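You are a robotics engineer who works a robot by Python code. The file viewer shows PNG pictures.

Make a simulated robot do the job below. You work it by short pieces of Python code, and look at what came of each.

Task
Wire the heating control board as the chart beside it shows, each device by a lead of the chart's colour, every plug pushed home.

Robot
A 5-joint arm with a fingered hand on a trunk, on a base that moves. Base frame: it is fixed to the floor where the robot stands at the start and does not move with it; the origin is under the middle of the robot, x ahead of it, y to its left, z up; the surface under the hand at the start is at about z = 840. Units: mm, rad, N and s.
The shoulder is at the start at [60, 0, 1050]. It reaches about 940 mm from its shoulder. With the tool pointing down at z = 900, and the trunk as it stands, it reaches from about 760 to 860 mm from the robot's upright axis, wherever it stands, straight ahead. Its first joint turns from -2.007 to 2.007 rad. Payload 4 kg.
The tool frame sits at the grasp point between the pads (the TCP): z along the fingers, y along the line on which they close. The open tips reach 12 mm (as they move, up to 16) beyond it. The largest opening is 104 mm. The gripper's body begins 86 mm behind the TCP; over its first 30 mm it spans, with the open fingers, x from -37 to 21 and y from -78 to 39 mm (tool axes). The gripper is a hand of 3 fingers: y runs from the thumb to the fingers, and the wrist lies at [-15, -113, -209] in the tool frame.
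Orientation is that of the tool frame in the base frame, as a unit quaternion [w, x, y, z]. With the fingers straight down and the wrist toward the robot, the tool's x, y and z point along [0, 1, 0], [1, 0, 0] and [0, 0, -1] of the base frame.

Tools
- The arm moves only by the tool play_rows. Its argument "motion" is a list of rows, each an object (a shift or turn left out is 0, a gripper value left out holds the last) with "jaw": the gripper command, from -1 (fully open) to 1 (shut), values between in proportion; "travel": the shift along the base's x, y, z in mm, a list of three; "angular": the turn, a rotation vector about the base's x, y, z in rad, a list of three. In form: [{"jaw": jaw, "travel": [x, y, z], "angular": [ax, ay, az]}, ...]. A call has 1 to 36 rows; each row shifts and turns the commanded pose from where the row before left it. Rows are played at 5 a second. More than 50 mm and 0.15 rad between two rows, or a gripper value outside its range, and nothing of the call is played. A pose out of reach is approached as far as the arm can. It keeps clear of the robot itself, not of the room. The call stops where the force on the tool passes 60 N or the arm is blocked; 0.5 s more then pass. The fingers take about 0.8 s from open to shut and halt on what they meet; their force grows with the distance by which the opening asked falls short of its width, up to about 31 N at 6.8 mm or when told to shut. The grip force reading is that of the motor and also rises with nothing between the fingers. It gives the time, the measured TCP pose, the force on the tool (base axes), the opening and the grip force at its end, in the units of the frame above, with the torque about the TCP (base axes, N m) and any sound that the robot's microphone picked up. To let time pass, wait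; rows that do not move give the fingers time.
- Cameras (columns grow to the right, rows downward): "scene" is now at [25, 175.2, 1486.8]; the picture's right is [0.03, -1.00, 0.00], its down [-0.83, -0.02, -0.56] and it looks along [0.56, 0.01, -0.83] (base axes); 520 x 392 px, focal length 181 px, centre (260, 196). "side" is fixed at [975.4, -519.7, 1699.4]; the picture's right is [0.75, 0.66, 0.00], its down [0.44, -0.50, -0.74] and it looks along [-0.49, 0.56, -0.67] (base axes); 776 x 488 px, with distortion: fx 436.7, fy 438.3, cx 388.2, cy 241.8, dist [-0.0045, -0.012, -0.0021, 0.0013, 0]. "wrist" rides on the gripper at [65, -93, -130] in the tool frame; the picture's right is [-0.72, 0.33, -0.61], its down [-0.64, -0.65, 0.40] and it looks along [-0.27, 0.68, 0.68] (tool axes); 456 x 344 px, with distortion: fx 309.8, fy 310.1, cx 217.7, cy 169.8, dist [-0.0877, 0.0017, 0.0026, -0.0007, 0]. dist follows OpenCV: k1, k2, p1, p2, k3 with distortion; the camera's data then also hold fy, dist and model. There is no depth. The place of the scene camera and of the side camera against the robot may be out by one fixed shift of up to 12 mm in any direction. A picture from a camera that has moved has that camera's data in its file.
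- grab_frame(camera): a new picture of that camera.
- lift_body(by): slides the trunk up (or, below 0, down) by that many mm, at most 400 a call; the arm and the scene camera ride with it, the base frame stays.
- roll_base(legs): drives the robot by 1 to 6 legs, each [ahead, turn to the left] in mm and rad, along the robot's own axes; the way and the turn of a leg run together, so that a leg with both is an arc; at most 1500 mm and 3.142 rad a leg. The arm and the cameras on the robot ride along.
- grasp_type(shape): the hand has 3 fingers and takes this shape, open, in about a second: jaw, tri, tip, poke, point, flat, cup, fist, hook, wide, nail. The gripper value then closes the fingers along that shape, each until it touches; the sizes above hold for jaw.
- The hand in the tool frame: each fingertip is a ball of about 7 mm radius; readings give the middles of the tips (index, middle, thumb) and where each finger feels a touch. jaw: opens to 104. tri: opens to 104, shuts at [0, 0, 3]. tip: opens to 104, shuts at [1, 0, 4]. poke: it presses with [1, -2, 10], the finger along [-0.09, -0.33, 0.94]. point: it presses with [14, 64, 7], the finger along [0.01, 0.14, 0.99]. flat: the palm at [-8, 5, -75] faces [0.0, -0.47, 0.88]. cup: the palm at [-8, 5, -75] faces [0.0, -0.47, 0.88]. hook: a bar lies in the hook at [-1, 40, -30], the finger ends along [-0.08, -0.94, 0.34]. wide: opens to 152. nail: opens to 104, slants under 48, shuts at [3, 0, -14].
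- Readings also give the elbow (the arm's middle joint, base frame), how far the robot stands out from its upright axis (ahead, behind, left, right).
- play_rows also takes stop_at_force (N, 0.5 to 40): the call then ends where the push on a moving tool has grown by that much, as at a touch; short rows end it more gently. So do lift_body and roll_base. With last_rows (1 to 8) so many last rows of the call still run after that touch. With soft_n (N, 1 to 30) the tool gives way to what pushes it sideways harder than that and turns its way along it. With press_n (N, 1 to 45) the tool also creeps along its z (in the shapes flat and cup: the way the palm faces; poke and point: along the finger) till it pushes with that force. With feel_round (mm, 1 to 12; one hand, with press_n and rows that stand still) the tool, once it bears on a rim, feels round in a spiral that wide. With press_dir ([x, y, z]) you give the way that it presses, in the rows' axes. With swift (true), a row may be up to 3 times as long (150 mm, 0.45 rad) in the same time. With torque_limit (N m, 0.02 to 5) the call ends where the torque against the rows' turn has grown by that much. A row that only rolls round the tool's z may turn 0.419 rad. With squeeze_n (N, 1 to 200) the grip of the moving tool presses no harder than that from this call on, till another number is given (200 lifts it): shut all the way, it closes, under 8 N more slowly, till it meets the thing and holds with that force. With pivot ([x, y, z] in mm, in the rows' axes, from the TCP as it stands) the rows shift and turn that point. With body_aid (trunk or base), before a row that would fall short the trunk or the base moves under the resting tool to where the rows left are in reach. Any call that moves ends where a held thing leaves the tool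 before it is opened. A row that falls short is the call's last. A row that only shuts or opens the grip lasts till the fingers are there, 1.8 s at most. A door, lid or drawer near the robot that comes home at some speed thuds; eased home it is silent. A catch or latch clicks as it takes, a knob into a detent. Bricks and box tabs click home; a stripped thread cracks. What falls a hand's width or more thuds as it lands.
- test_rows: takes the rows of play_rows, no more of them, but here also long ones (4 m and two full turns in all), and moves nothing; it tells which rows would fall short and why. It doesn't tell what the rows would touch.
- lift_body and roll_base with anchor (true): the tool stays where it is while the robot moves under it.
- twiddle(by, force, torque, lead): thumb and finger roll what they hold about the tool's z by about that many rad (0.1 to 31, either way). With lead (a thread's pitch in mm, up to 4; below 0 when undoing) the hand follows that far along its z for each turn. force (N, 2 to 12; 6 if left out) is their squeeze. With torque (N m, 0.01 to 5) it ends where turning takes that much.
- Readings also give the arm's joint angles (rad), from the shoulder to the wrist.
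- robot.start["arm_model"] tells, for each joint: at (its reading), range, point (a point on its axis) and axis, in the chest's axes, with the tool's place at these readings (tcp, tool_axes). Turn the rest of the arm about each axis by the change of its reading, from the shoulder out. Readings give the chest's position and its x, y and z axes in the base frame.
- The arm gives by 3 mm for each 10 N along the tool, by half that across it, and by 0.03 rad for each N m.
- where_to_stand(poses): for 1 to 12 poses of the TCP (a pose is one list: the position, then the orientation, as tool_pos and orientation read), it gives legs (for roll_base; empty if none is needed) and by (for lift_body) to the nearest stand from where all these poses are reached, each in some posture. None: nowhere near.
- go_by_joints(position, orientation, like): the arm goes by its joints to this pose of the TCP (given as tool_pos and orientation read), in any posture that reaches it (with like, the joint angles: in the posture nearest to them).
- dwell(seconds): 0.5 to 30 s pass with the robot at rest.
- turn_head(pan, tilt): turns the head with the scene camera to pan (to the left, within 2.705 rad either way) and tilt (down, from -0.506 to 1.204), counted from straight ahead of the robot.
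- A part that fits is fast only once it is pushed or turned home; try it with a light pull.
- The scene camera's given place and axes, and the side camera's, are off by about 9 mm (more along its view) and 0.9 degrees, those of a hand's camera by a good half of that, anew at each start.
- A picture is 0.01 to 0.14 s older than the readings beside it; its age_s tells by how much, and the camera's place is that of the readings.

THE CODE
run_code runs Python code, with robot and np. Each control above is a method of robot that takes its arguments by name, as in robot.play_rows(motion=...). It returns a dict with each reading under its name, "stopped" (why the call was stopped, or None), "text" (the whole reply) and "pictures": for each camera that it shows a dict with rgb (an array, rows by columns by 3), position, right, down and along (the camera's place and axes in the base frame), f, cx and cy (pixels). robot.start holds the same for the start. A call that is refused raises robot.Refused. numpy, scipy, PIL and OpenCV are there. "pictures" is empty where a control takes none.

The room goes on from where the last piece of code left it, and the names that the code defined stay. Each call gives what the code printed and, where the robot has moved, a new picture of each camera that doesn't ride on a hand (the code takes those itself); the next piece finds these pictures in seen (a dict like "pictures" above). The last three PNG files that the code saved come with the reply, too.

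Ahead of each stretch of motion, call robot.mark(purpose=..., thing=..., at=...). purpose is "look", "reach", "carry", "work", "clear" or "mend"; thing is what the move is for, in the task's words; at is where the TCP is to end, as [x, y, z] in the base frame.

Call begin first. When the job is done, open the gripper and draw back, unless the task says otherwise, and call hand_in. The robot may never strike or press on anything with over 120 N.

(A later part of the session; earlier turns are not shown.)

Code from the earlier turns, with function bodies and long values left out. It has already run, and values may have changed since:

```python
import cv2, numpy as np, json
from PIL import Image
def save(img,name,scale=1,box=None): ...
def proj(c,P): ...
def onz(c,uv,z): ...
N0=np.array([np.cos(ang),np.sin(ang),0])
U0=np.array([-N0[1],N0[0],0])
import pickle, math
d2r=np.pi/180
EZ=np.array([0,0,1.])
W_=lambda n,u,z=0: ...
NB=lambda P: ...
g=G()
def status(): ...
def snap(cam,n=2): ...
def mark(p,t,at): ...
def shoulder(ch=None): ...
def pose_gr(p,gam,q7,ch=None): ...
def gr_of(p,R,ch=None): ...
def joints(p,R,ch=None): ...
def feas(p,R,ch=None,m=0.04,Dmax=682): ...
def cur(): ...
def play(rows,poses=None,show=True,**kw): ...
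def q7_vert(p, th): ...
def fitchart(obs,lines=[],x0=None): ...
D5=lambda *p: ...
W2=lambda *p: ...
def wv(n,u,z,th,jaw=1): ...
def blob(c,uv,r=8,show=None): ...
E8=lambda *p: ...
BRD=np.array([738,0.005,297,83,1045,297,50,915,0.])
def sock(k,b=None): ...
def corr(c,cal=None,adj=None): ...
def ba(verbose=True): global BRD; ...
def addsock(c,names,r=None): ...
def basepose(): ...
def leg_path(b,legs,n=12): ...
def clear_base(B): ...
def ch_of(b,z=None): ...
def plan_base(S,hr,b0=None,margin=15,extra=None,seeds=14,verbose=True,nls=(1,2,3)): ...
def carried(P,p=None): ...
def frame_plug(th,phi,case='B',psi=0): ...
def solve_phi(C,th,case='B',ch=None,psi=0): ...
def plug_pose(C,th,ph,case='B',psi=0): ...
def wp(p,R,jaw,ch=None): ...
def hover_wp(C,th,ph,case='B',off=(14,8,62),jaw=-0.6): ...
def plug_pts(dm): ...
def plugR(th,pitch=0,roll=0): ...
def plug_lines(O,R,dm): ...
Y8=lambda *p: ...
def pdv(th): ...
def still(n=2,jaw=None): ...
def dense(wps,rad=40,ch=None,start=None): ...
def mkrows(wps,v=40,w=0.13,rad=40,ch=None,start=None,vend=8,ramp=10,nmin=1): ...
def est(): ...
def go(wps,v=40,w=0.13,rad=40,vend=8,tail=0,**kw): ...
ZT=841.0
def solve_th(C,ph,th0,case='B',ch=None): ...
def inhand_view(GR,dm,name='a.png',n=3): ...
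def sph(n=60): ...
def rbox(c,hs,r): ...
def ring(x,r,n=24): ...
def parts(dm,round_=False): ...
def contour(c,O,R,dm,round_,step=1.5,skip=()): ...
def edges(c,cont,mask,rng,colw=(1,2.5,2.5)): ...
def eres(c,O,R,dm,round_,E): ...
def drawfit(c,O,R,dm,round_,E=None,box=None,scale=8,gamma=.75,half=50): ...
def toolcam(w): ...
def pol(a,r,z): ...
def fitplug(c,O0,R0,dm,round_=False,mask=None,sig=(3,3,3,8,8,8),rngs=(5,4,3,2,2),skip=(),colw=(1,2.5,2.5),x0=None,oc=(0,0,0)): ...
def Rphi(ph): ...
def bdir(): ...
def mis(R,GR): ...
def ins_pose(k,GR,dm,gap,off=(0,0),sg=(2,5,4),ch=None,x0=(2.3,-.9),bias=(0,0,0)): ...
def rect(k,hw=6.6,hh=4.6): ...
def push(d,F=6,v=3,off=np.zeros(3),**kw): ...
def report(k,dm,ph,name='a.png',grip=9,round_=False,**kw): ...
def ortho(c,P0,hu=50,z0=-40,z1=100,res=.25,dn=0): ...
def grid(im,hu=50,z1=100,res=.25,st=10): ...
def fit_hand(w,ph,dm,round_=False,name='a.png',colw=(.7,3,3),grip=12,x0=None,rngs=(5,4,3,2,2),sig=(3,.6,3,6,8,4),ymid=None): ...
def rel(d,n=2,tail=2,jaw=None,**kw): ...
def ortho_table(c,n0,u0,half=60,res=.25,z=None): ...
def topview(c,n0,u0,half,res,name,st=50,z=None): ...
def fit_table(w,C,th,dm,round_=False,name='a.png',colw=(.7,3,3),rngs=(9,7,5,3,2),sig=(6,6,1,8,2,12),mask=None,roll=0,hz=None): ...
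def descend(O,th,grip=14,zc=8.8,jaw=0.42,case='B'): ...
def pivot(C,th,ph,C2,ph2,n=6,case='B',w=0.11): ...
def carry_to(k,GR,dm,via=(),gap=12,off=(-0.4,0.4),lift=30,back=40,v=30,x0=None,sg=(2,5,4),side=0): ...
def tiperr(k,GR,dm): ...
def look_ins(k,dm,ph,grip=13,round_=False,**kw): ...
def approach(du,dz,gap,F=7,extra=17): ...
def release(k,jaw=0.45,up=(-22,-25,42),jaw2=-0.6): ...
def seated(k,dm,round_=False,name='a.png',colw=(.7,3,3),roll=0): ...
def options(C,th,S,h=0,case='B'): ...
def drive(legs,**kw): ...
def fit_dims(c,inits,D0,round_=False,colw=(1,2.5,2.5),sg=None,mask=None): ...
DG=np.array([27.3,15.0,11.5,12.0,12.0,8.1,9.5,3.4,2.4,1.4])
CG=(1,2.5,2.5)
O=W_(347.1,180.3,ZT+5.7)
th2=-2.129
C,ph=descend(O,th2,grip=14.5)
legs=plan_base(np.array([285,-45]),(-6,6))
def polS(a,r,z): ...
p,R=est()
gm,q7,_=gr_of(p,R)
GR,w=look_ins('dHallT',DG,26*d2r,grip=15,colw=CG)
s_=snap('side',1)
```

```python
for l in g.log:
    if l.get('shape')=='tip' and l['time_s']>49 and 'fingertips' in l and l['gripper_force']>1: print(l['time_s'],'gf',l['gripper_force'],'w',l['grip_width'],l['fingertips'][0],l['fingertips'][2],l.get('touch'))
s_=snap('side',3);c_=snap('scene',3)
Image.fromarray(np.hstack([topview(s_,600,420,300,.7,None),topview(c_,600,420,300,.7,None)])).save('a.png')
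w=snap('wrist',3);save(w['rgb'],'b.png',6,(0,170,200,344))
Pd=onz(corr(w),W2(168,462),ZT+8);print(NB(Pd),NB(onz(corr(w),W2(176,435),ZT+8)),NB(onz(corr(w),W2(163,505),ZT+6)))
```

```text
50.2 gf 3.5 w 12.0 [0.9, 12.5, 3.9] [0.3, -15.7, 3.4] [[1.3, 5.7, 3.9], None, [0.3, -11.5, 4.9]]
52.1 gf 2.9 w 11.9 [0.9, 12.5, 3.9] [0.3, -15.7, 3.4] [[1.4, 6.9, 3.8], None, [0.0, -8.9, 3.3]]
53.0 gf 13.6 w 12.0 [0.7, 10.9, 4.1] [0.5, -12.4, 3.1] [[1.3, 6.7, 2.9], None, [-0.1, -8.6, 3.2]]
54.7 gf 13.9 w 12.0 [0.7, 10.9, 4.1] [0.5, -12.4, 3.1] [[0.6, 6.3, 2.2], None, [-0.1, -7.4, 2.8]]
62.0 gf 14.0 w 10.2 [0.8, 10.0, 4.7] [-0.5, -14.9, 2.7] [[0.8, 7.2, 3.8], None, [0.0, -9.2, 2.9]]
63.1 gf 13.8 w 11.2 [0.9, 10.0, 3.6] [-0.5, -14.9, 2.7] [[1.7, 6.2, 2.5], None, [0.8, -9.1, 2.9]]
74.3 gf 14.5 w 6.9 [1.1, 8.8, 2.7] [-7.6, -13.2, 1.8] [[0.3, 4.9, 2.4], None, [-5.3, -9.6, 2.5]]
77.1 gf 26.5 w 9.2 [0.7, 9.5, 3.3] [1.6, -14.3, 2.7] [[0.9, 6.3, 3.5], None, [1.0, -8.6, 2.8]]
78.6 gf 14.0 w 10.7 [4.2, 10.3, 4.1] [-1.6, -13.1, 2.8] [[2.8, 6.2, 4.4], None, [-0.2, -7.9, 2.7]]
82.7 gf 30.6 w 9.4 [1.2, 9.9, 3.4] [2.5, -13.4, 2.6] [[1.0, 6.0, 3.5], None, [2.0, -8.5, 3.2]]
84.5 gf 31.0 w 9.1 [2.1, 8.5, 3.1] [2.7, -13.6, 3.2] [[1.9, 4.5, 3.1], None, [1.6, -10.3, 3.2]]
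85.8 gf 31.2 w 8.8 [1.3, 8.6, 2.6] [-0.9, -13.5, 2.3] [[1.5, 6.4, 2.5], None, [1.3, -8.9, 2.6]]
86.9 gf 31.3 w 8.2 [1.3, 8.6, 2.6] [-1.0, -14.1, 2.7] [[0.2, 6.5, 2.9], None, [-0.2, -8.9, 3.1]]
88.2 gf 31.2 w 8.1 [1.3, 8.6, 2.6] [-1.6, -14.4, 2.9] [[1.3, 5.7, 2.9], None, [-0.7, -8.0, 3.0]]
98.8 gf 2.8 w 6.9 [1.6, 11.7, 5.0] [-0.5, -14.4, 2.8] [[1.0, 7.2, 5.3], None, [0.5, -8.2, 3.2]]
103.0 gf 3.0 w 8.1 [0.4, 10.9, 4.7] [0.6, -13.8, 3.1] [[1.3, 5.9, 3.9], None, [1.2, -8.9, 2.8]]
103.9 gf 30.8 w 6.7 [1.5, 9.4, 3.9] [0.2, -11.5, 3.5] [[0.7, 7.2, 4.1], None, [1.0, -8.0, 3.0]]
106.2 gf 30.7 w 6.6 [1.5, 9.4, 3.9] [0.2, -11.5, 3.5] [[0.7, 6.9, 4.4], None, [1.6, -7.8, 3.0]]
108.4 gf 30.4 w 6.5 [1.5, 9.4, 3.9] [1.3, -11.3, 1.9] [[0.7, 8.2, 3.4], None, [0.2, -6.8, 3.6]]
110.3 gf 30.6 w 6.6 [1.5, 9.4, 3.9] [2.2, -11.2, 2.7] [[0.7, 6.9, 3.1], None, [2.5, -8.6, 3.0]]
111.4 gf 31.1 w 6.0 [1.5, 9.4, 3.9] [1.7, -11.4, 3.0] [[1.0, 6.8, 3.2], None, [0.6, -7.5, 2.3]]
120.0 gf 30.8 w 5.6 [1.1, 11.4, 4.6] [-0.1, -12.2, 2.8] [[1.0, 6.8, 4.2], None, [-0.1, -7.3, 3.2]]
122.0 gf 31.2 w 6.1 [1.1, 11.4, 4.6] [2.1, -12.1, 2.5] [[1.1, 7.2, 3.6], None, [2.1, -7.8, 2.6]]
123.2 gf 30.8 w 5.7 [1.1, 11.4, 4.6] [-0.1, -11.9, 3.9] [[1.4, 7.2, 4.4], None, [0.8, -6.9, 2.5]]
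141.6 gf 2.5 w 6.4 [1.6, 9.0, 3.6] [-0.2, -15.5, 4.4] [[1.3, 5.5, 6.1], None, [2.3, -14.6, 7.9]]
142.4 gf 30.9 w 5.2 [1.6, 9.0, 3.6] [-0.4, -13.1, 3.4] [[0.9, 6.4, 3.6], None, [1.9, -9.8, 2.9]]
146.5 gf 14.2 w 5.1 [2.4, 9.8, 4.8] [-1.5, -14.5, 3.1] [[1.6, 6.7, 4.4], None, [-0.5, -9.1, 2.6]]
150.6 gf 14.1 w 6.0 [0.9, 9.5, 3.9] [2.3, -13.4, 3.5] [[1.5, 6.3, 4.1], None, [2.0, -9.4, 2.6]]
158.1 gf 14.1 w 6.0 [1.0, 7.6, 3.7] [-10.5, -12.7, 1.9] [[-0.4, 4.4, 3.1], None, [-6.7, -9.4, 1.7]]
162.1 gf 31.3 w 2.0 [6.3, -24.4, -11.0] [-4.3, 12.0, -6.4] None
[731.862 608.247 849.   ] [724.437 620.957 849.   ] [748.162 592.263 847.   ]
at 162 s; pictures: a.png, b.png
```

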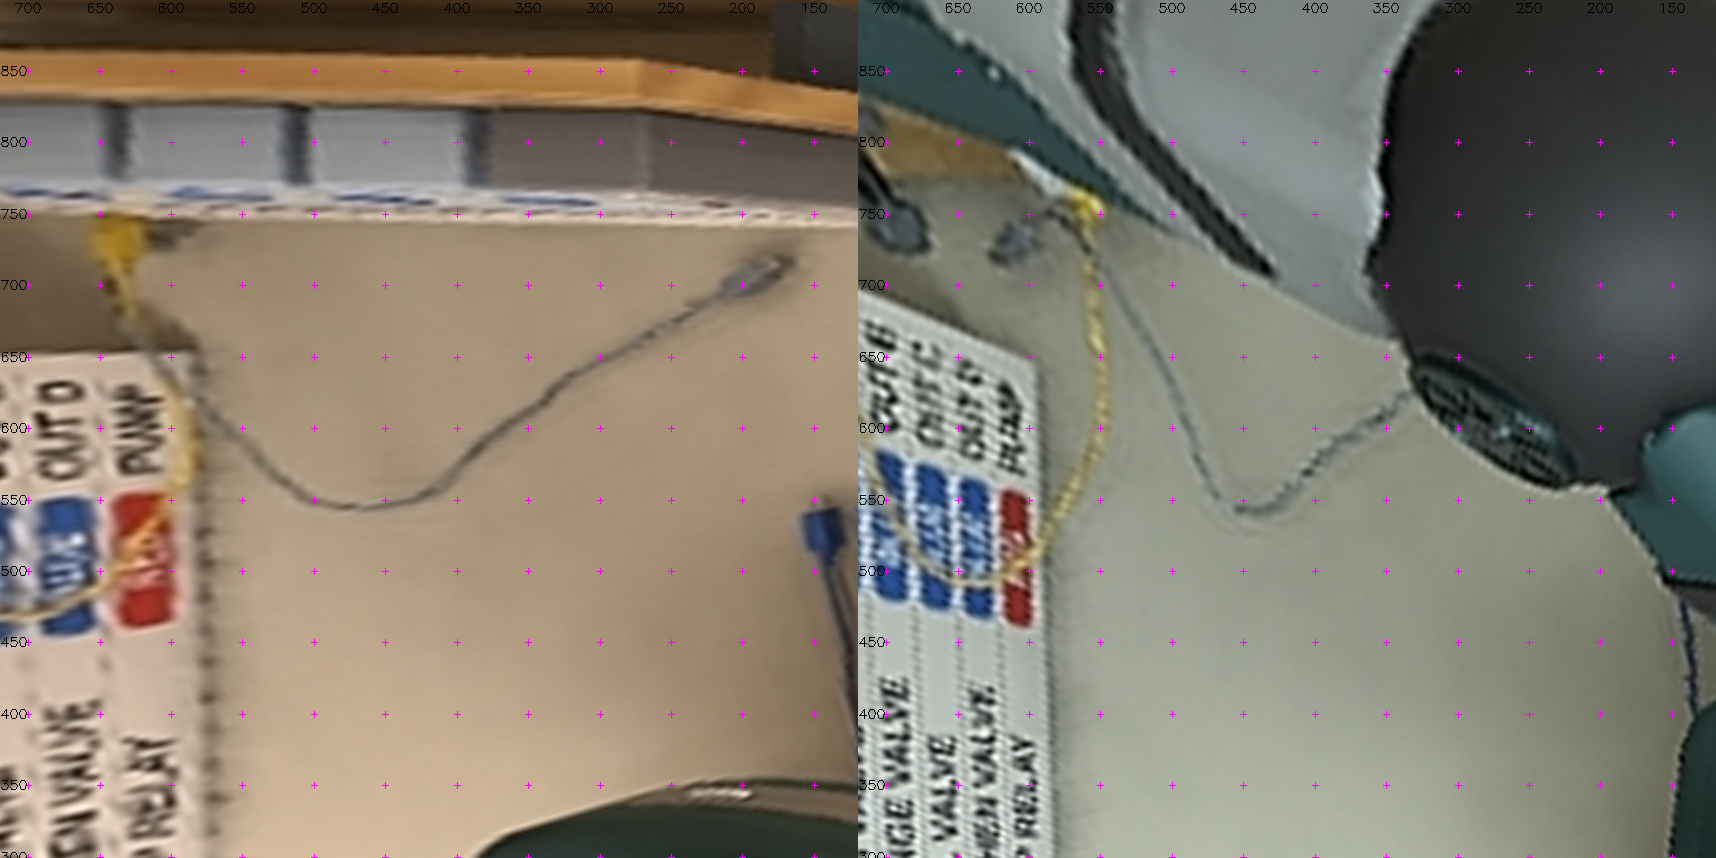

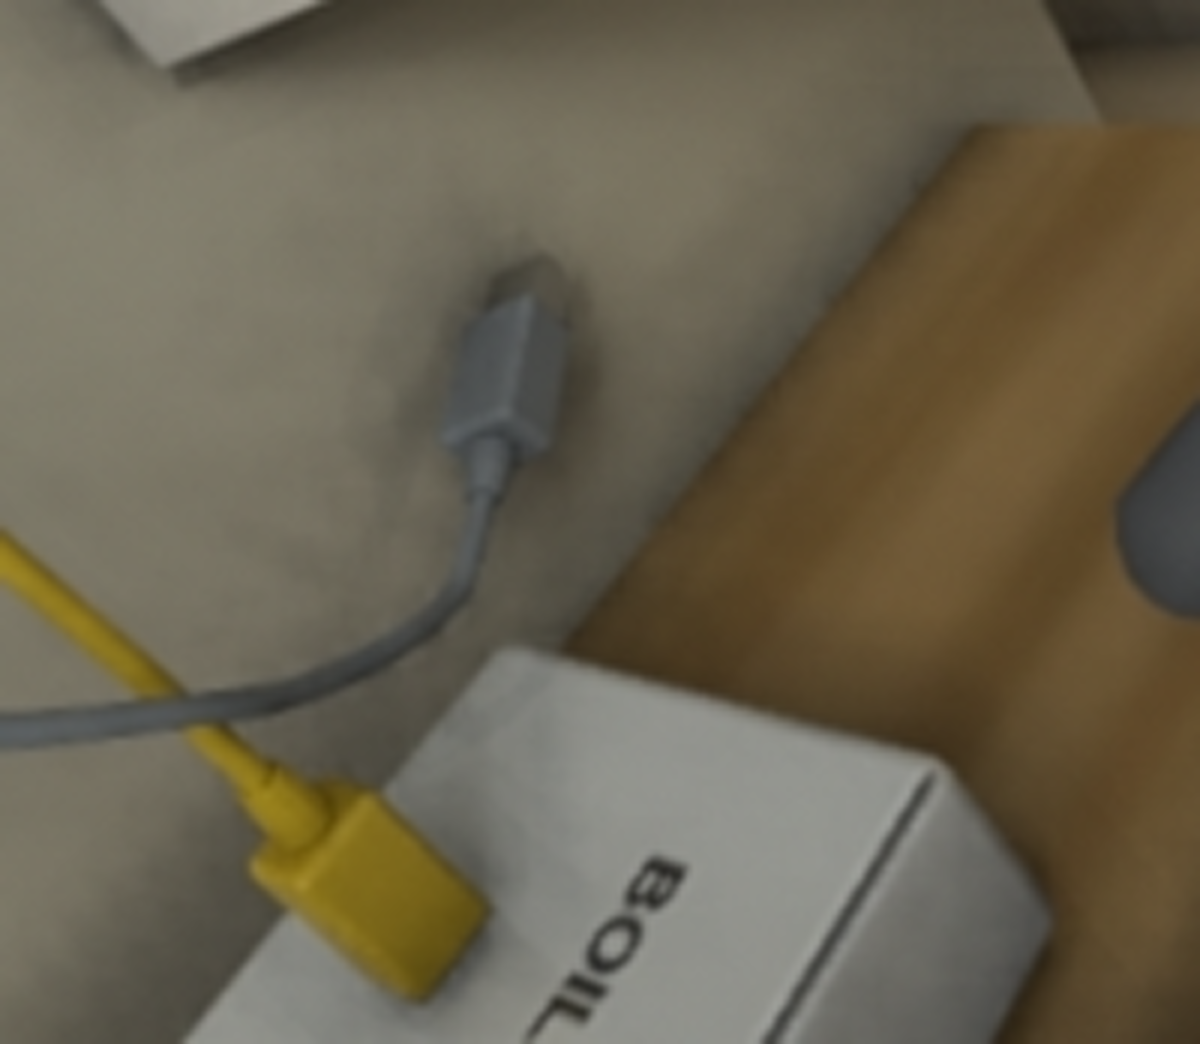

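```python
def hand_spheres(jaw):
    yy=max(13.,(62.5-52*jaw)/2)
    ch=lambda pts:[np.array(a)*(1-t)+np.array(b)*t for a,b in zip(pts[:-1],pts[1:]) for t in(0,.33,.66)]+[np.array(pts[-1])]
    f=(yy-13)/44
    S_=ch([(1,yy,4,7),(2,yy+11*(1-f),-4-8*f,7.5),(4,37+16*f,-22-10*f,9),(9,29,-75,12)])+ch([(-9,-3,-48,7),(-10,8,-24,8),(-13,35,-22,9),(-17,28,-75,12)])
    S_+=ch([(-8,16,-88,26),(-12,-30,-122,30),(-15,-65,-145,42),(-15,-113.5,-209,48)])+ch([(0,-yy-1,3,8),(1,-yy-6+6*f,-20,8),(4,-36-14*f,-52,12),(5,-35,-90,20)])+[np.array((69,-103,-141,24))]
    return np.array(S_,float)
BOXES={'hub':(0,42,25,570,882,976),'dev':(0,42,-120,714,1023,1139),'board':(40,60,-145,740,841,1160),'wall':(135,300,-3000,3000,0,3000)}
def hand_clear(p,R,jaw,extra=()):
    H=hand_spheres(jaw);P=p+H[:,:3]@R.T;n=P@N0;u=P@U0;z=P[:,2];dn=n-(BRD[0]+BRD[1]*(u-300));best=(1e9,None,None)
    for k,b in list(BOXES.items())+list(extra):
        d=np.sqrt(np.maximum(0,np.maximum(b[0]-dn,dn-b[1]))**2+np.maximum(0,np.maximum(b[2]-u,u-b[3]))**2+np.maximum(0,np.maximum(b[4]-z,z-b[5]))**2)-H[:,3]
        if d.min()<best[0]: best=(round(float(d.min()),1),k,H[d.argmin(),:3].round())
    return best
def path_clear(wps,rad=40,extra=()):
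    rows,poses=mkrows(wps,12,.04,rad,start=est());return min((hand_clear(p,R,r['jaw'],extra) for (p,R),r in zip(poses,rows)),key=lambda b:b[0])
C=W_(705,192,ZT+9.5)
for thh in(-40,-30,-25,-20):
    ph=solve_phi(C,thh*d2r)[0];p,R=plug_pose(C,thh*d2r,ph);hv=hover_wp(C,thh*d2r,ph,jaw=-.3);print(thh,round(ph/d2r),hand_clear(p,R,.35),feas(p,R),hand_clear(hv[0],pose_gr(*hv[:3]),-.3),joints(hv[0],pose_gr(*hv[:3])))
```

```text
-40 16 (-2.9, 'hub', array([-13.,  35., -22.])) True (3.5, 'hub', array([-13.,  35., -22.])) (array([-0.651,  0.403,  2.293, -0.247, -0.433]), 353.9875958374395)
-30 24 (4.6, 'hub', array([-13.,  35., -22.])) True (19.7, 'hub', array([-13.,  35., -22.])) (array([-0.683,  0.401,  2.353, -0.367, -0.642]), 335.975934158353)
-25 29 (9.6, 'hub', array([-13.,  35., -22.])) True (29.9, 'hub', array([ 1., 39.,  4.])) (array([-0.7  ,  0.406,  2.396, -0.462, -0.752]), 322.7669385329269)
-20 35 (15.3, 'hub', array([-13.,  35., -22.])) True (39.3, 'hub', array([ 1., 39.,  4.])) (array([-0.717,  0.423,  2.448, -0.592, -0.868]), 306.50998919216244)
at 162 s; pictures: none, as the robot has not moved
```

```python
import inspect
status()
sc=snap('scene',3);sd=snap('side',3);w=snap('wrist',2)
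save(sc['rgb'],'a.png',2.4)
save(sd['rgb'],'b.png',1.8)
topview(corr(sc),480,200,520,0.9,'c.png')
```

```text
t 162.1 stop: stopped in row 18: the held thing left the tool; the commanded pose is now the measured one | tcp nuz [ 673.1  577.9 1048.8] F nuz [-0.  -0.1  0.6] w 2.0 gf 31.3 | base [ 228.4  -43.7 1129.2] -6.8 q [-1.157  0.768  1.189  0.454 -0.761]
   >> joints allow a turn about the tool's z of: [0.0, 0.0] | heard: thud | stopped in row 18: the held thing left the tool; the commanded pose is now the measured one
at 162 s; pictures: a.png, b.png, c.png
```

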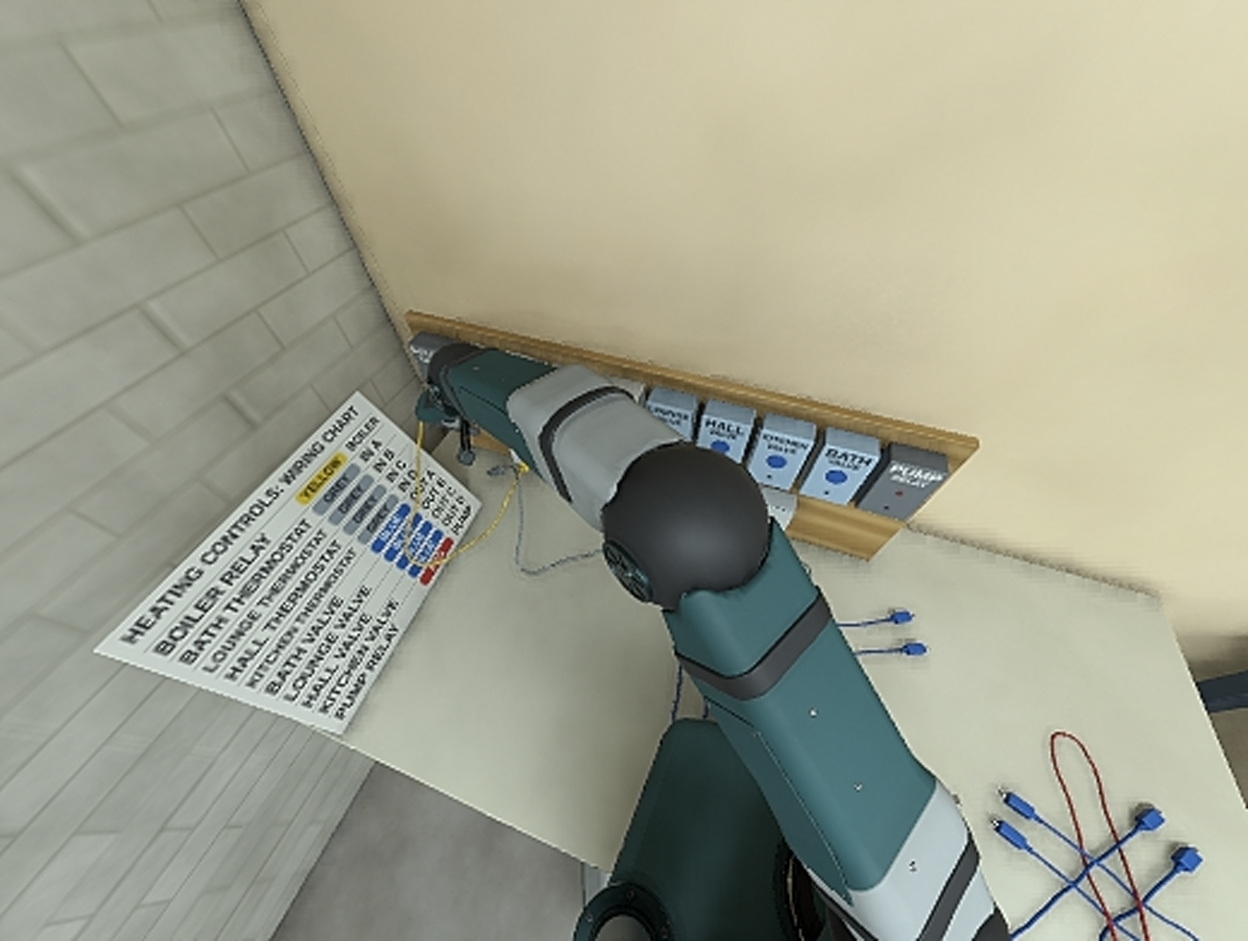

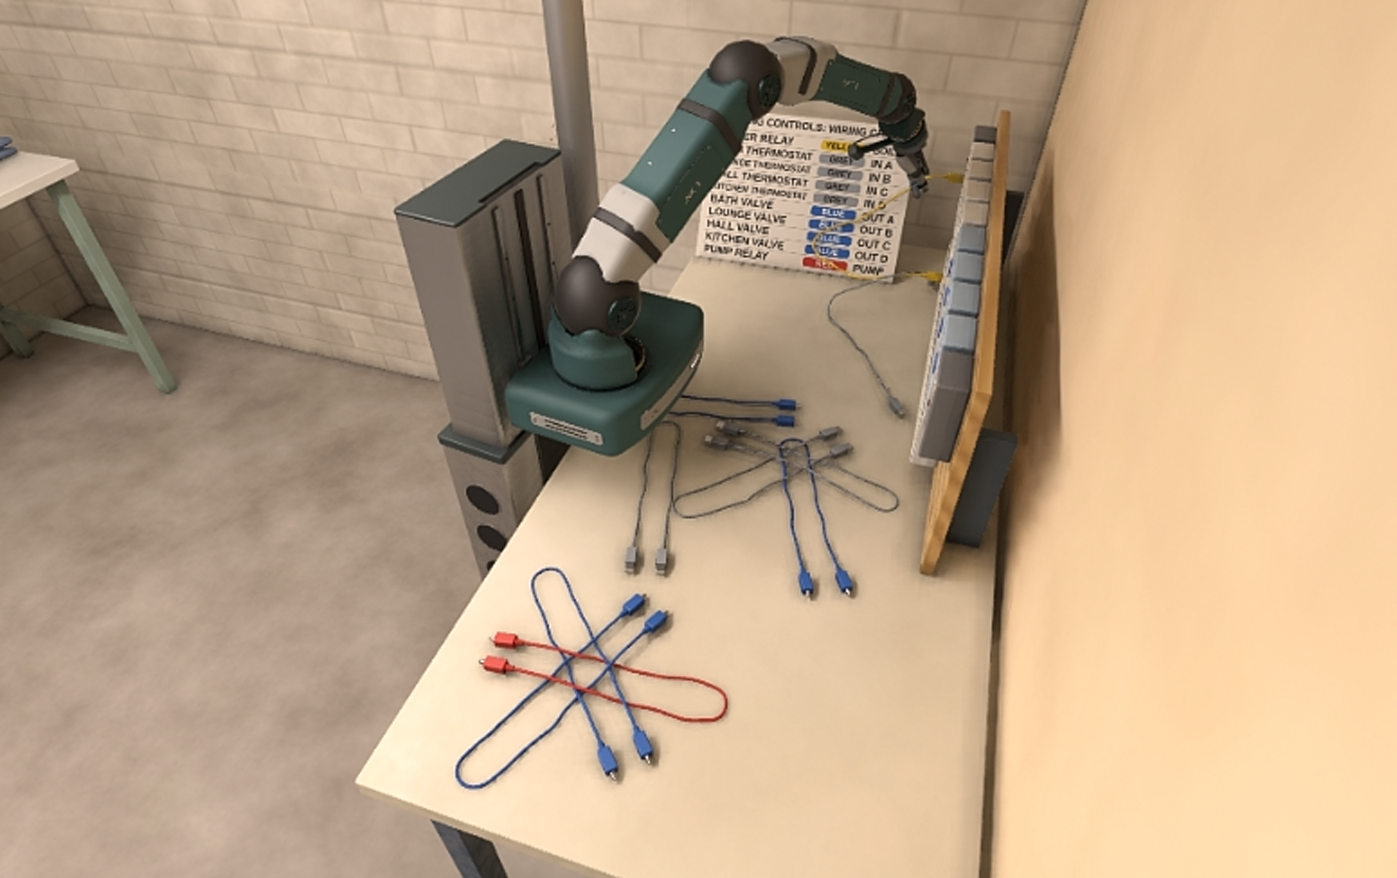

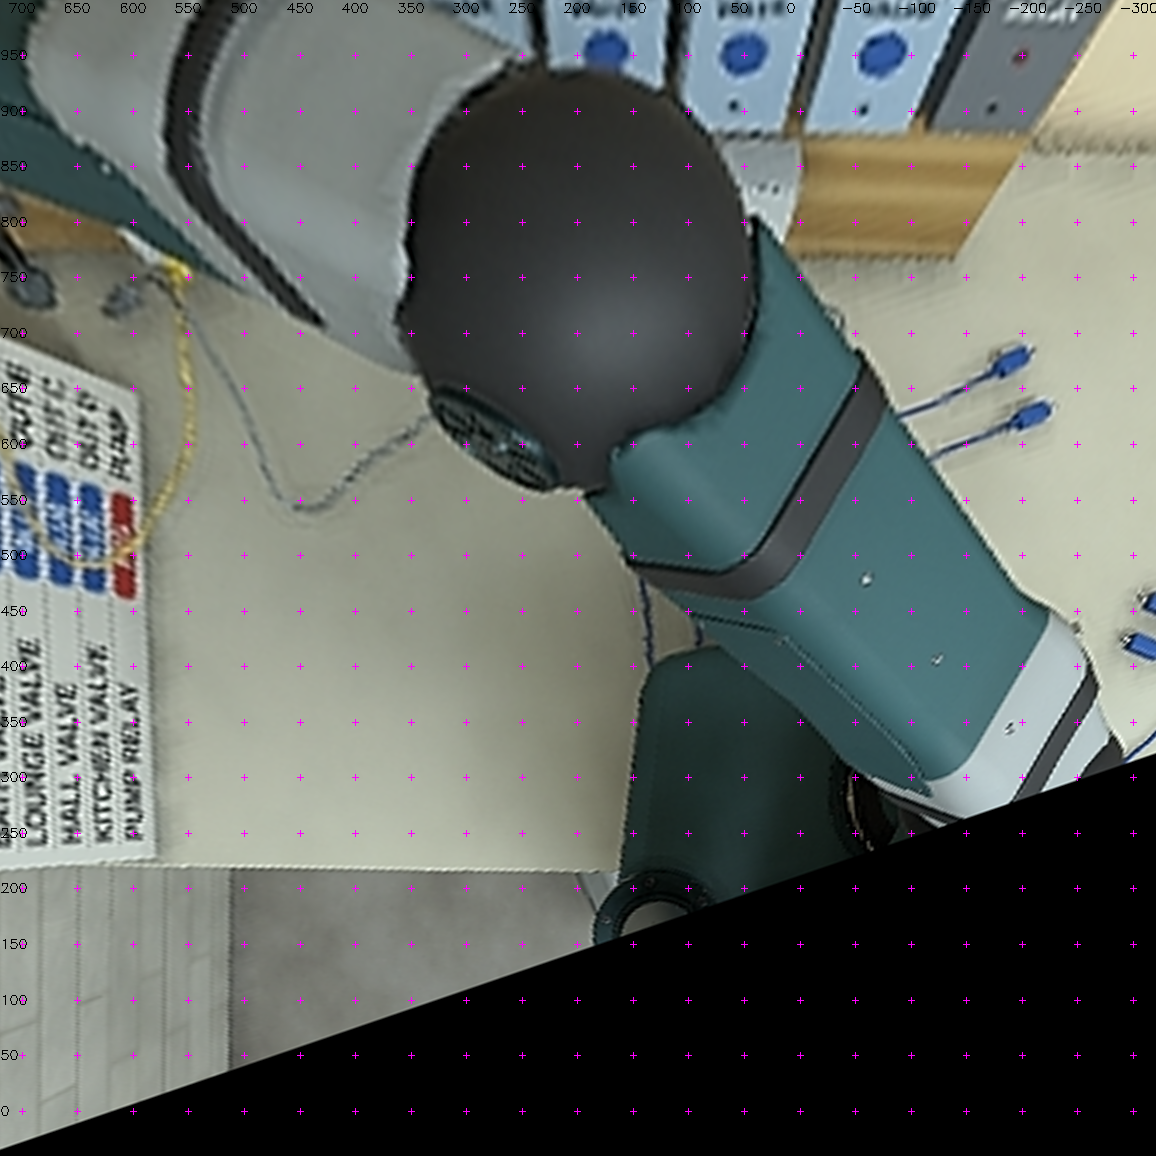

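```python
c=corr(sd)
uv=proj(c,W_(706,192,847))[0].astype(int);print(uv)
save(sd['rgb'],'a.png',10,(uv[0]-45,uv[1]-45,uv[0]+45,uv[1]+35))
topview(c,640,300,200,0.4,'b.png',st=25)
save(w['rgb'],'c.png',2.2)
for r in g.log[-14:]:
    print(round(r['time'],1) if 'time' in r else r.keys(), r.get('fingertips'), r.get('touch'), r.get('grip_force'))
```

```text
[497 226]
dict_keys(['stopped', 'text', 'time_s', 'tool_pos', 'orientation', 'contact_force', 'mean force', 'torque', 'grip_width', 'gripper_force', 'shape', 'fingertips', 'touch', 'joint angles', 'elbow', "joints allow a turn about the tool's z of", 'trunk travel left (down, up)', 'robot x, y, heading', 'stands out', 'chest position', 'chest axes', 'head pan, tilt']) [[1.1, 11.4, 4.6], [-8.5, -2.4, -57.9], [-0.1, -11.9, 3.9]] [[1.4, 7.2, 4.4], None, [0.8, -6.9, 2.5]] None
dict_keys(['stopped', 'text', 'time_s', 'tool_pos', 'orientation', 'contact_force', 'mean force', 'torque', 'grip_width', 'gripper_force', 'shape', 'fingertips', 'joint angles', 'elbow', "joints allow a turn about the tool's z of", 'trunk travel left (down, up)', 'robot x, y, heading', 'stands out', 'chest position', 'chest axes', 'head pan, tilt']) [[-0.3, 22.1, 4.1], [-10.0, -5.2, -50.1], [0.3, -23.4, 3.1]] None None
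dict_keys(['stopped', 'text', 'time_s', 'tool_pos', 'orientation', 'contact_force', 'torque', 'grip_width', 'gripper_force', 'shape', 'fingertips', 'joint angles', 'elbow', "joints allow a turn about the tool's z of", 'trunk travel left (down, up)', 'robot x, y, heading', 'stands out', 'chest position', 'chest axes', 'head pan, tilt']) [[0.0, 48.0, 4.0], [-9.3, -4.3, -46.8], [-0.2, -48.7, 4.0]] None None
dict_keys(['stopped', 'text', 'time_s', 'tool_pos', 'orientation', 'contact_force', 'torque', 'grip_width', 'gripper_force', 'shape', 'fingertips', 'joint angles', 'elbow', "joints allow a turn about the tool's z of", 'trunk travel left (down, up)', 'robot x, y, heading', 'stands out', 'chest position', 'chest axes', 'head pan, tilt']) [[0.0, 48.0, 4.0], [-9.3, -4.3, -46.8], [-0.2, -48.7, 4.0]] None None
dict_keys(['stopped', 'text', 'time_s', 'tool_pos', 'orientation', 'contact_force', 'torque', 'grip_width', 'gripper_force', 'shape', 'fingertips', 'joint angles', 'elbow', 'trunk travel left (down, up)', 'robot x, y, heading', 'stands out', 'chest position', 'chest axes', 'head pan, tilt']) [[0.0, 48.0, 4.0], [-9.3, -4.3, -46.8], [-0.2, -48.7, 4.0]] None None
dict_keys(['stopped', 'text', 'time_s', 'tool_pos', 'orientation', 'contact_force', 'torque', 'grip_width', 'gripper_force', 'shape', 'fingertips', 'joint angles', 'elbow', "joints allow a turn about the tool's z of", 'trunk travel left (down, up)', 'robot x, y, heading', 'stands out', 'chest position', 'chest axes', 'head pan, tilt']) [[0.0, 48.0, 4.0], [-9.3, -4.3, -46.8], [-0.2, -48.7, 4.0]] None None
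dict_keys(['stopped', 'text', 'time_s', 'tool_pos', 'orientation', 'contact_force', 'torque', 'grip_width', 'gripper_force', 'shape', 'fingertips', 'touch', 'joint angles', 'elbow', "joints allow a turn about the tool's z of", 'trunk travel left (down, up)', 'robot x, y, heading', 'stands out', 'chest position', 'chest axes', 'head pan, tilt']) [[-0.1, 22.0, 3.7], [-9.3, -4.3, -46.8], [0.1, -21.5, 3.0]] [None, None, [-4.7, -23.7, 10.6]] None
dict_keys(['stopped', 'text', 'time_s', 'tool_pos', 'orientation', 'contact_force', 'mean force', 'torque', 'grip_width', 'gripper_force', 'shape', 'fingertips', 'touch', 'joint angles', 'elbow', "joints allow a turn about the tool's z of", 'trunk travel left (down, up)', 'robot x, y, heading', 'stands out', 'chest position', 'chest axes', 'head pan, tilt']) [[0.1, 15.8, 3.2], [-9.3, -4.3, -46.8], [0.6, -18.0, 3.0]] [[-4.9, 15.3, 11.6], None, [-4.8, -18.6, 11.3]] None
dict_keys(['stopped', 'text', 'time_s', 'tool_pos', 'orientation', 'contact_force', 'torque', 'grip_width', 'gripper_force', 'shape', 'fingertips', 'touch', 'joint angles', 'elbow', "joints allow a turn about the tool's z of", 'trunk travel left (down, up)', 'robot x, y, heading', 'stands out', 'chest position', 'chest axes', 'head pan, tilt']) [[1.6, 9.0, 3.6], [-8.6, -3.1, -53.4], [-0.2, -15.5, 4.4]] [[1.3, 5.5, 6.1], None, [2.3, -14.6, 7.9]] None
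dict_keys(['stopped', 'text', 'time_s', 'tool_pos', 'orientation', 'contact_force', 'mean force', 'torque', 'grip_width', 'gripper_force', 'shape', 'fingertips', 'touch', 'joint angles', 'elbow', "joints allow a turn about the tool's z of", 'trunk travel left (down, up)', 'robot x, y, heading', 'stands out', 'chest position', 'chest axes', 'head pan, tilt']) [[1.6, 9.0, 3.6], [-7.7, -2.7, -56.6], [-0.4, -13.1, 3.4]] [[0.9, 6.4, 3.6], None, [1.9, -9.8, 2.9]] None
dict_keys(['stopped', 'text', 'time_s', 'tool_pos', 'orientation', 'contact_force', 'torque', 'grip_width', 'gripper_force', 'shape', 'fingertips', 'touch', 'joint angles', 'elbow', "joints allow a turn about the tool's z of", 'trunk travel left (down, up)', 'robot x, y, heading', 'stands out', 'chest position', 'chest axes', 'head pan, tilt']) [[2.4, 9.8, 4.8], [-7.7, -2.5, -60.6], [-1.5, -14.5, 3.1]] [[1.6, 6.7, 4.4], None, [-0.5, -9.1, 2.6]] None
dict_keys(['stopped', 'text', 'time_s', 'tool_pos', 'orientation', 'contact_force', 'torque', 'grip_width', 'gripper_force', 'shape', 'fingertips', 'touch', 'joint angles', 'elbow', 'trunk travel left (down, up)', 'robot x, y, heading', 'stands out', 'chest position', 'chest axes', 'head pan, tilt']) [[0.9, 9.5, 3.9], [-7.7, -2.2, -59.3], [2.3, -13.4, 3.5]] [[1.5, 6.3, 4.1], None, [2.0, -9.4, 2.6]] None
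dict_keys(['stopped', 'text', 'time_s', 'tool_pos', 'orientation', 'contact_force', 'mean force', 'torque', 'grip_width', 'gripper_force', 'shape', 'fingertips', 'touch', 'joint angles', 'elbow', "joints allow a turn about the tool's z of", 'trunk travel left (down, up)', 'robot x, y, heading', 'stands out', 'chest position', 'chest axes', 'head pan, tilt']) [[1.0, 7.6, 3.7], [-7.7, -2.2, -59.3], [-10.5, -12.7, 1.9]] [[-0.4, 4.4, 3.1], None, [-6.7, -9.4, 1.7]] None
dict_keys(['stopped', 'text', 'time_s', 'tool_pos', 'orientation', 'contact_force', 'torque', 'grip_width', 'gripper_force', 'shape', 'fingertips', 'joint angles', 'elbow', "joints allow a turn about the tool's z of", 'trunk travel left (down, up)', 'robot x, y, heading', 'stands out', 'chest position', 'chest axes', 'head pan, tilt', 'heard', 'stopped in row 18']) [[6.3, -24.4, -11.0], [-9.0, 0.0, -59.2], [-4.3, 12.0, -6.4]] None None
at 162 s; pictures: a.png, b.png, c.png
```

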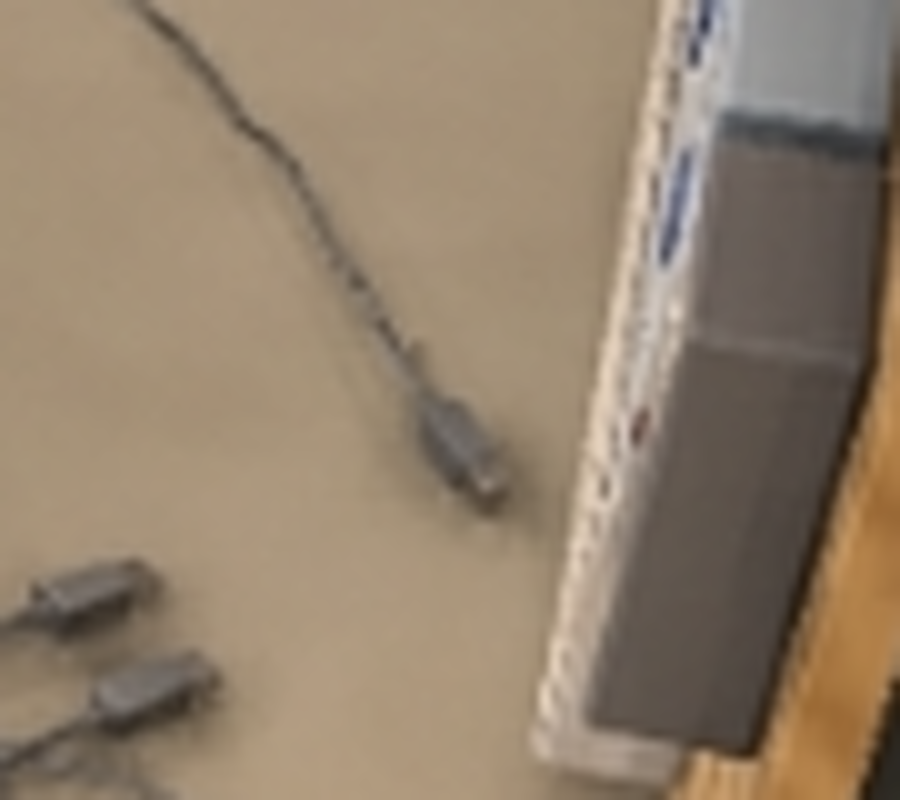

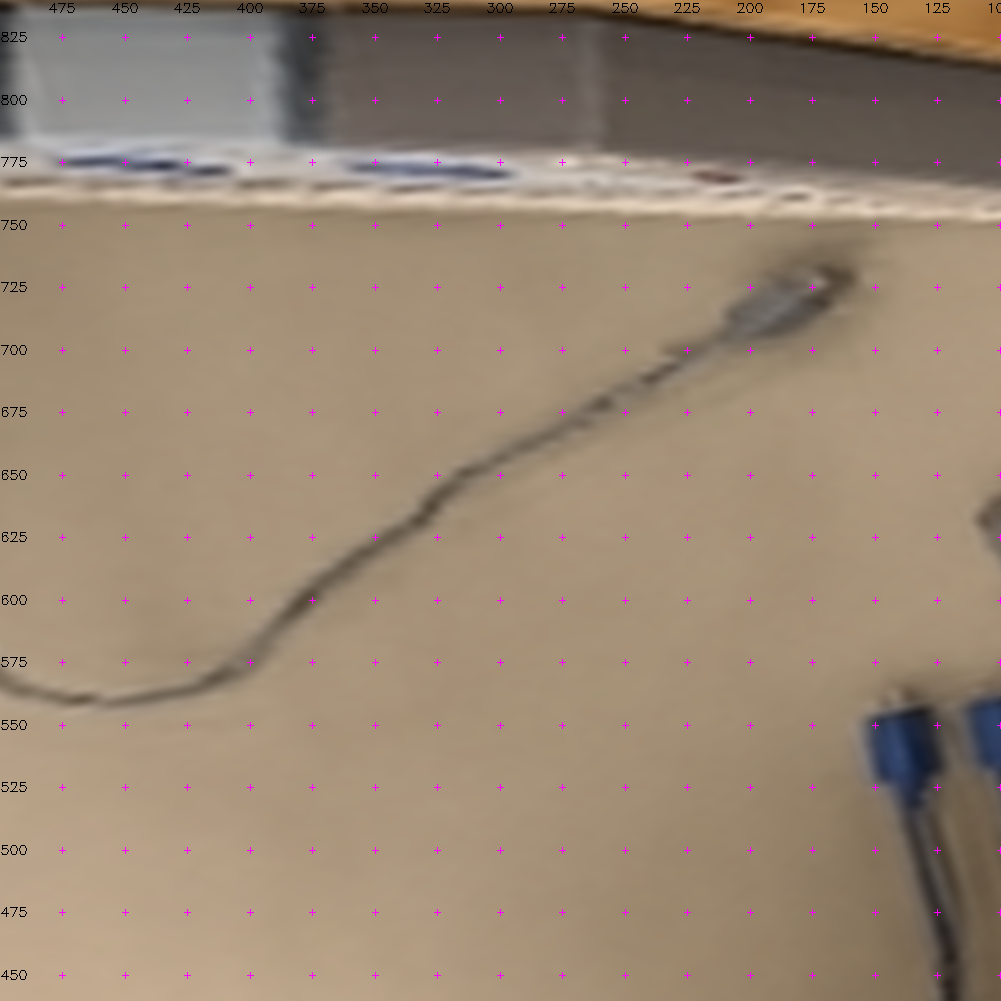

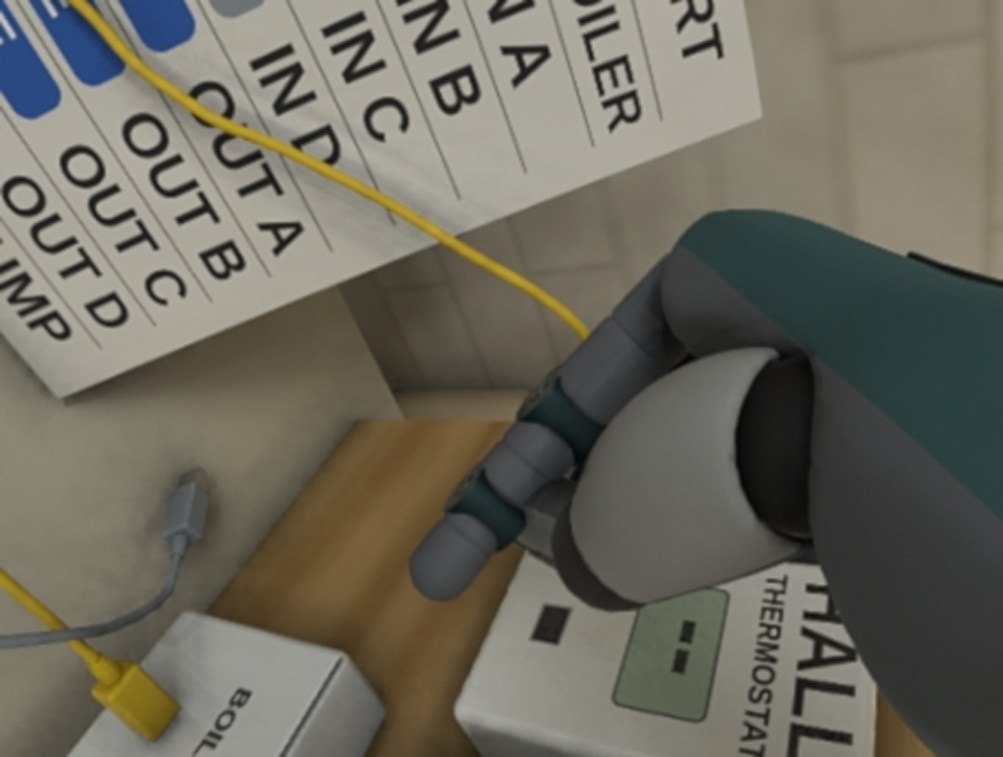

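```python
print(g.r['trunk travel left (down, up)'])
c=corr(sd)
def uvz(px,py,z=847): return NB(onz(c,(uv[0]-45+(px+.5)/10-.5,uv[1]-45+(py+.5)/10-.5),z)).round(1)
print(uvz(432,405),uvz(478,470),uvz(455,437),uvz(330,240,843))
for n0 in (706,712):
  for th in (-15,-20,-25,-30,-35,-45):
    C=W_(n0,192,ZT+9.5);ph=min(solve_phi(C,th*d2r),key=abs);p,R=plug_pose(C,th*d2r,ph)
    h=hover_wp(C,th*d2r,ph,jaw=-0.3);Rh=pose_gr(*h[:3])
    print(n0,th,round(ph/d2r),feas(p,R),hand_clear(p,R,.42),hand_clear(p,R,.3),hand_clear(h[0],Rh,-0.3))
```

```text
[-642.0, 348.0]
[695.4 213.8 847. ] [712.2 186.9 847. ] [703.9 200.4 847. ] [654.3 293.1 843. ]
706 -15 43 True (21.0, 'hub', array([-13.,  35., -22.])) (21.0, 'hub', array([-13.,  35., -22.])) (49.0, 'hub', array([ 1., 39.,  4.]))
706 -20 35 True (14.4, 'hub', array([-13.,  35., -22.])) (14.4, 'hub', array([-13.,  35., -22.])) (38.3, 'hub', array([ 1., 39.,  4.]))
706 -25 29 True (8.6, 'hub', array([-13.,  35., -22.])) (8.6, 'hub', array([-13.,  35., -22.])) (29.0, 'hub', array([ 1., 39.,  4.]))
706 -30 24 True (3.7, 'hub', array([-13.,  35., -22.])) (3.7, 'hub', array([-13.,  35., -22.])) (18.8, 'hub', array([-13.,  35., -22.]))
706 -35 20 True (-0.5, 'hub', array([-13.,  35., -22.])) (-0.5, 'hub', array([-13.,  35., -22.])) (10.0, 'hub', array([-13.,  35., -22.]))
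706 -45 12 True (-6.0, 'hub', array([-14.,  33., -39.])) (-6.0, 'hub', array([-14.,  33., -39.])) (-3.6, 'hub', array([-13.,  35., -22.]))
712 -15 44 True (15.4, 'hub', array([-13.,  35., -22.])) (15.4, 'hub', array([-13.,  35., -22.])) (43.6, 'hub', array([ 1., 39.,  4.]))
712 -20 36 True (8.7, 'hub', array([-13.,  35., -22.])) (8.7, 'hub', array([-13.,  35., -22.])) (32.8, 'hub', array([ 1., 39.,  4.]))
712 -25 30 True (2.9, 'hub', array([-13.,  35., -22.])) (2.9, 'hub', array([-13.,  35., -22.])) (23.4, 'hub', array([ 1., 39.,  4.]))
712 -30 25 True (-1.9, 'hub', array([-13.,  35., -22.])) (-1.9, 'hub', array([-13.,  35., -22.])) (13.3, 'hub', array([-13.,  35., -22.]))
712 -35 20 True (-5.3, 'hub', array([-13.,  35., -22.])) (-5.3, 'hub', array([-13.,  35., -22.])) (4.4, 'hub', array([-13.,  35., -22.]))
712 -45 12 True (-10.0, 'hub', array([-14.,  33., -39.])) (-10.0, 'hub', array([-14.,  33., -39.])) (-9.0, 'hub', array([-13.,  35., -22.]))
at 162 s; pictures: none, as the robot has not moved
```

```python
C=W_(704,200,ZT+9.5);th=-26*d2r;ph=min(solve_phi(C,th),key=abs)
h=hover_wp(C,th,ph,jaw=-0.3)
p,R=cur();gm,q7,_=gr_of(p,R)
wps=[(W_(640,480,1030),gm,q7,-0.3),(h[0]+W_(-25,30,50),h[1],h[2],-0.3),h]
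print(path_clear(wps,60),NB(h[0]))
mark('mend','grey lead',h[0])
go(wps,v=42,rad=60,vend=5)
print(g.r['fingertips'])
w=snap('wrist',2);save(w['rgb'],'b.png',2.2)
O,th_,Rp=fit_table(w,W_(704,200,0),-60*d2r,DG,colw=CG)
```

```text
(27.6, 'hub', array([-13.,  35., -22.])) [685.525 201.223 915.157]
t 165.3 stop: None | tcp nuz [684.8 202.9 914.4] F nuz [ 1.5 -0.8 -0.9] w 66.9 gf 0.1 | base [ 228.1  -43.8 1129.2] -6.8 q [-0.71   0.41   2.37  -0.419 -0.71 ]
   >> joints allow a turn about the tool's z of: [0.0, 0.0]
   err nuz [-0.7  1.6 -0.8] rot [0.1  0.16 0.05]
[[-0.2, 41.1, 4.1], [-8.7, -3.0, -47.1], [0.1, -42.0, 2.6]]
plug front [711.6 185.5 847.6] th -58.1 x [ 2.8 -1.1  0.8  8.4  0.   1.9] rms 0.38 n 110
at 165 s; pictures: scene, side, b.png, a.png
```

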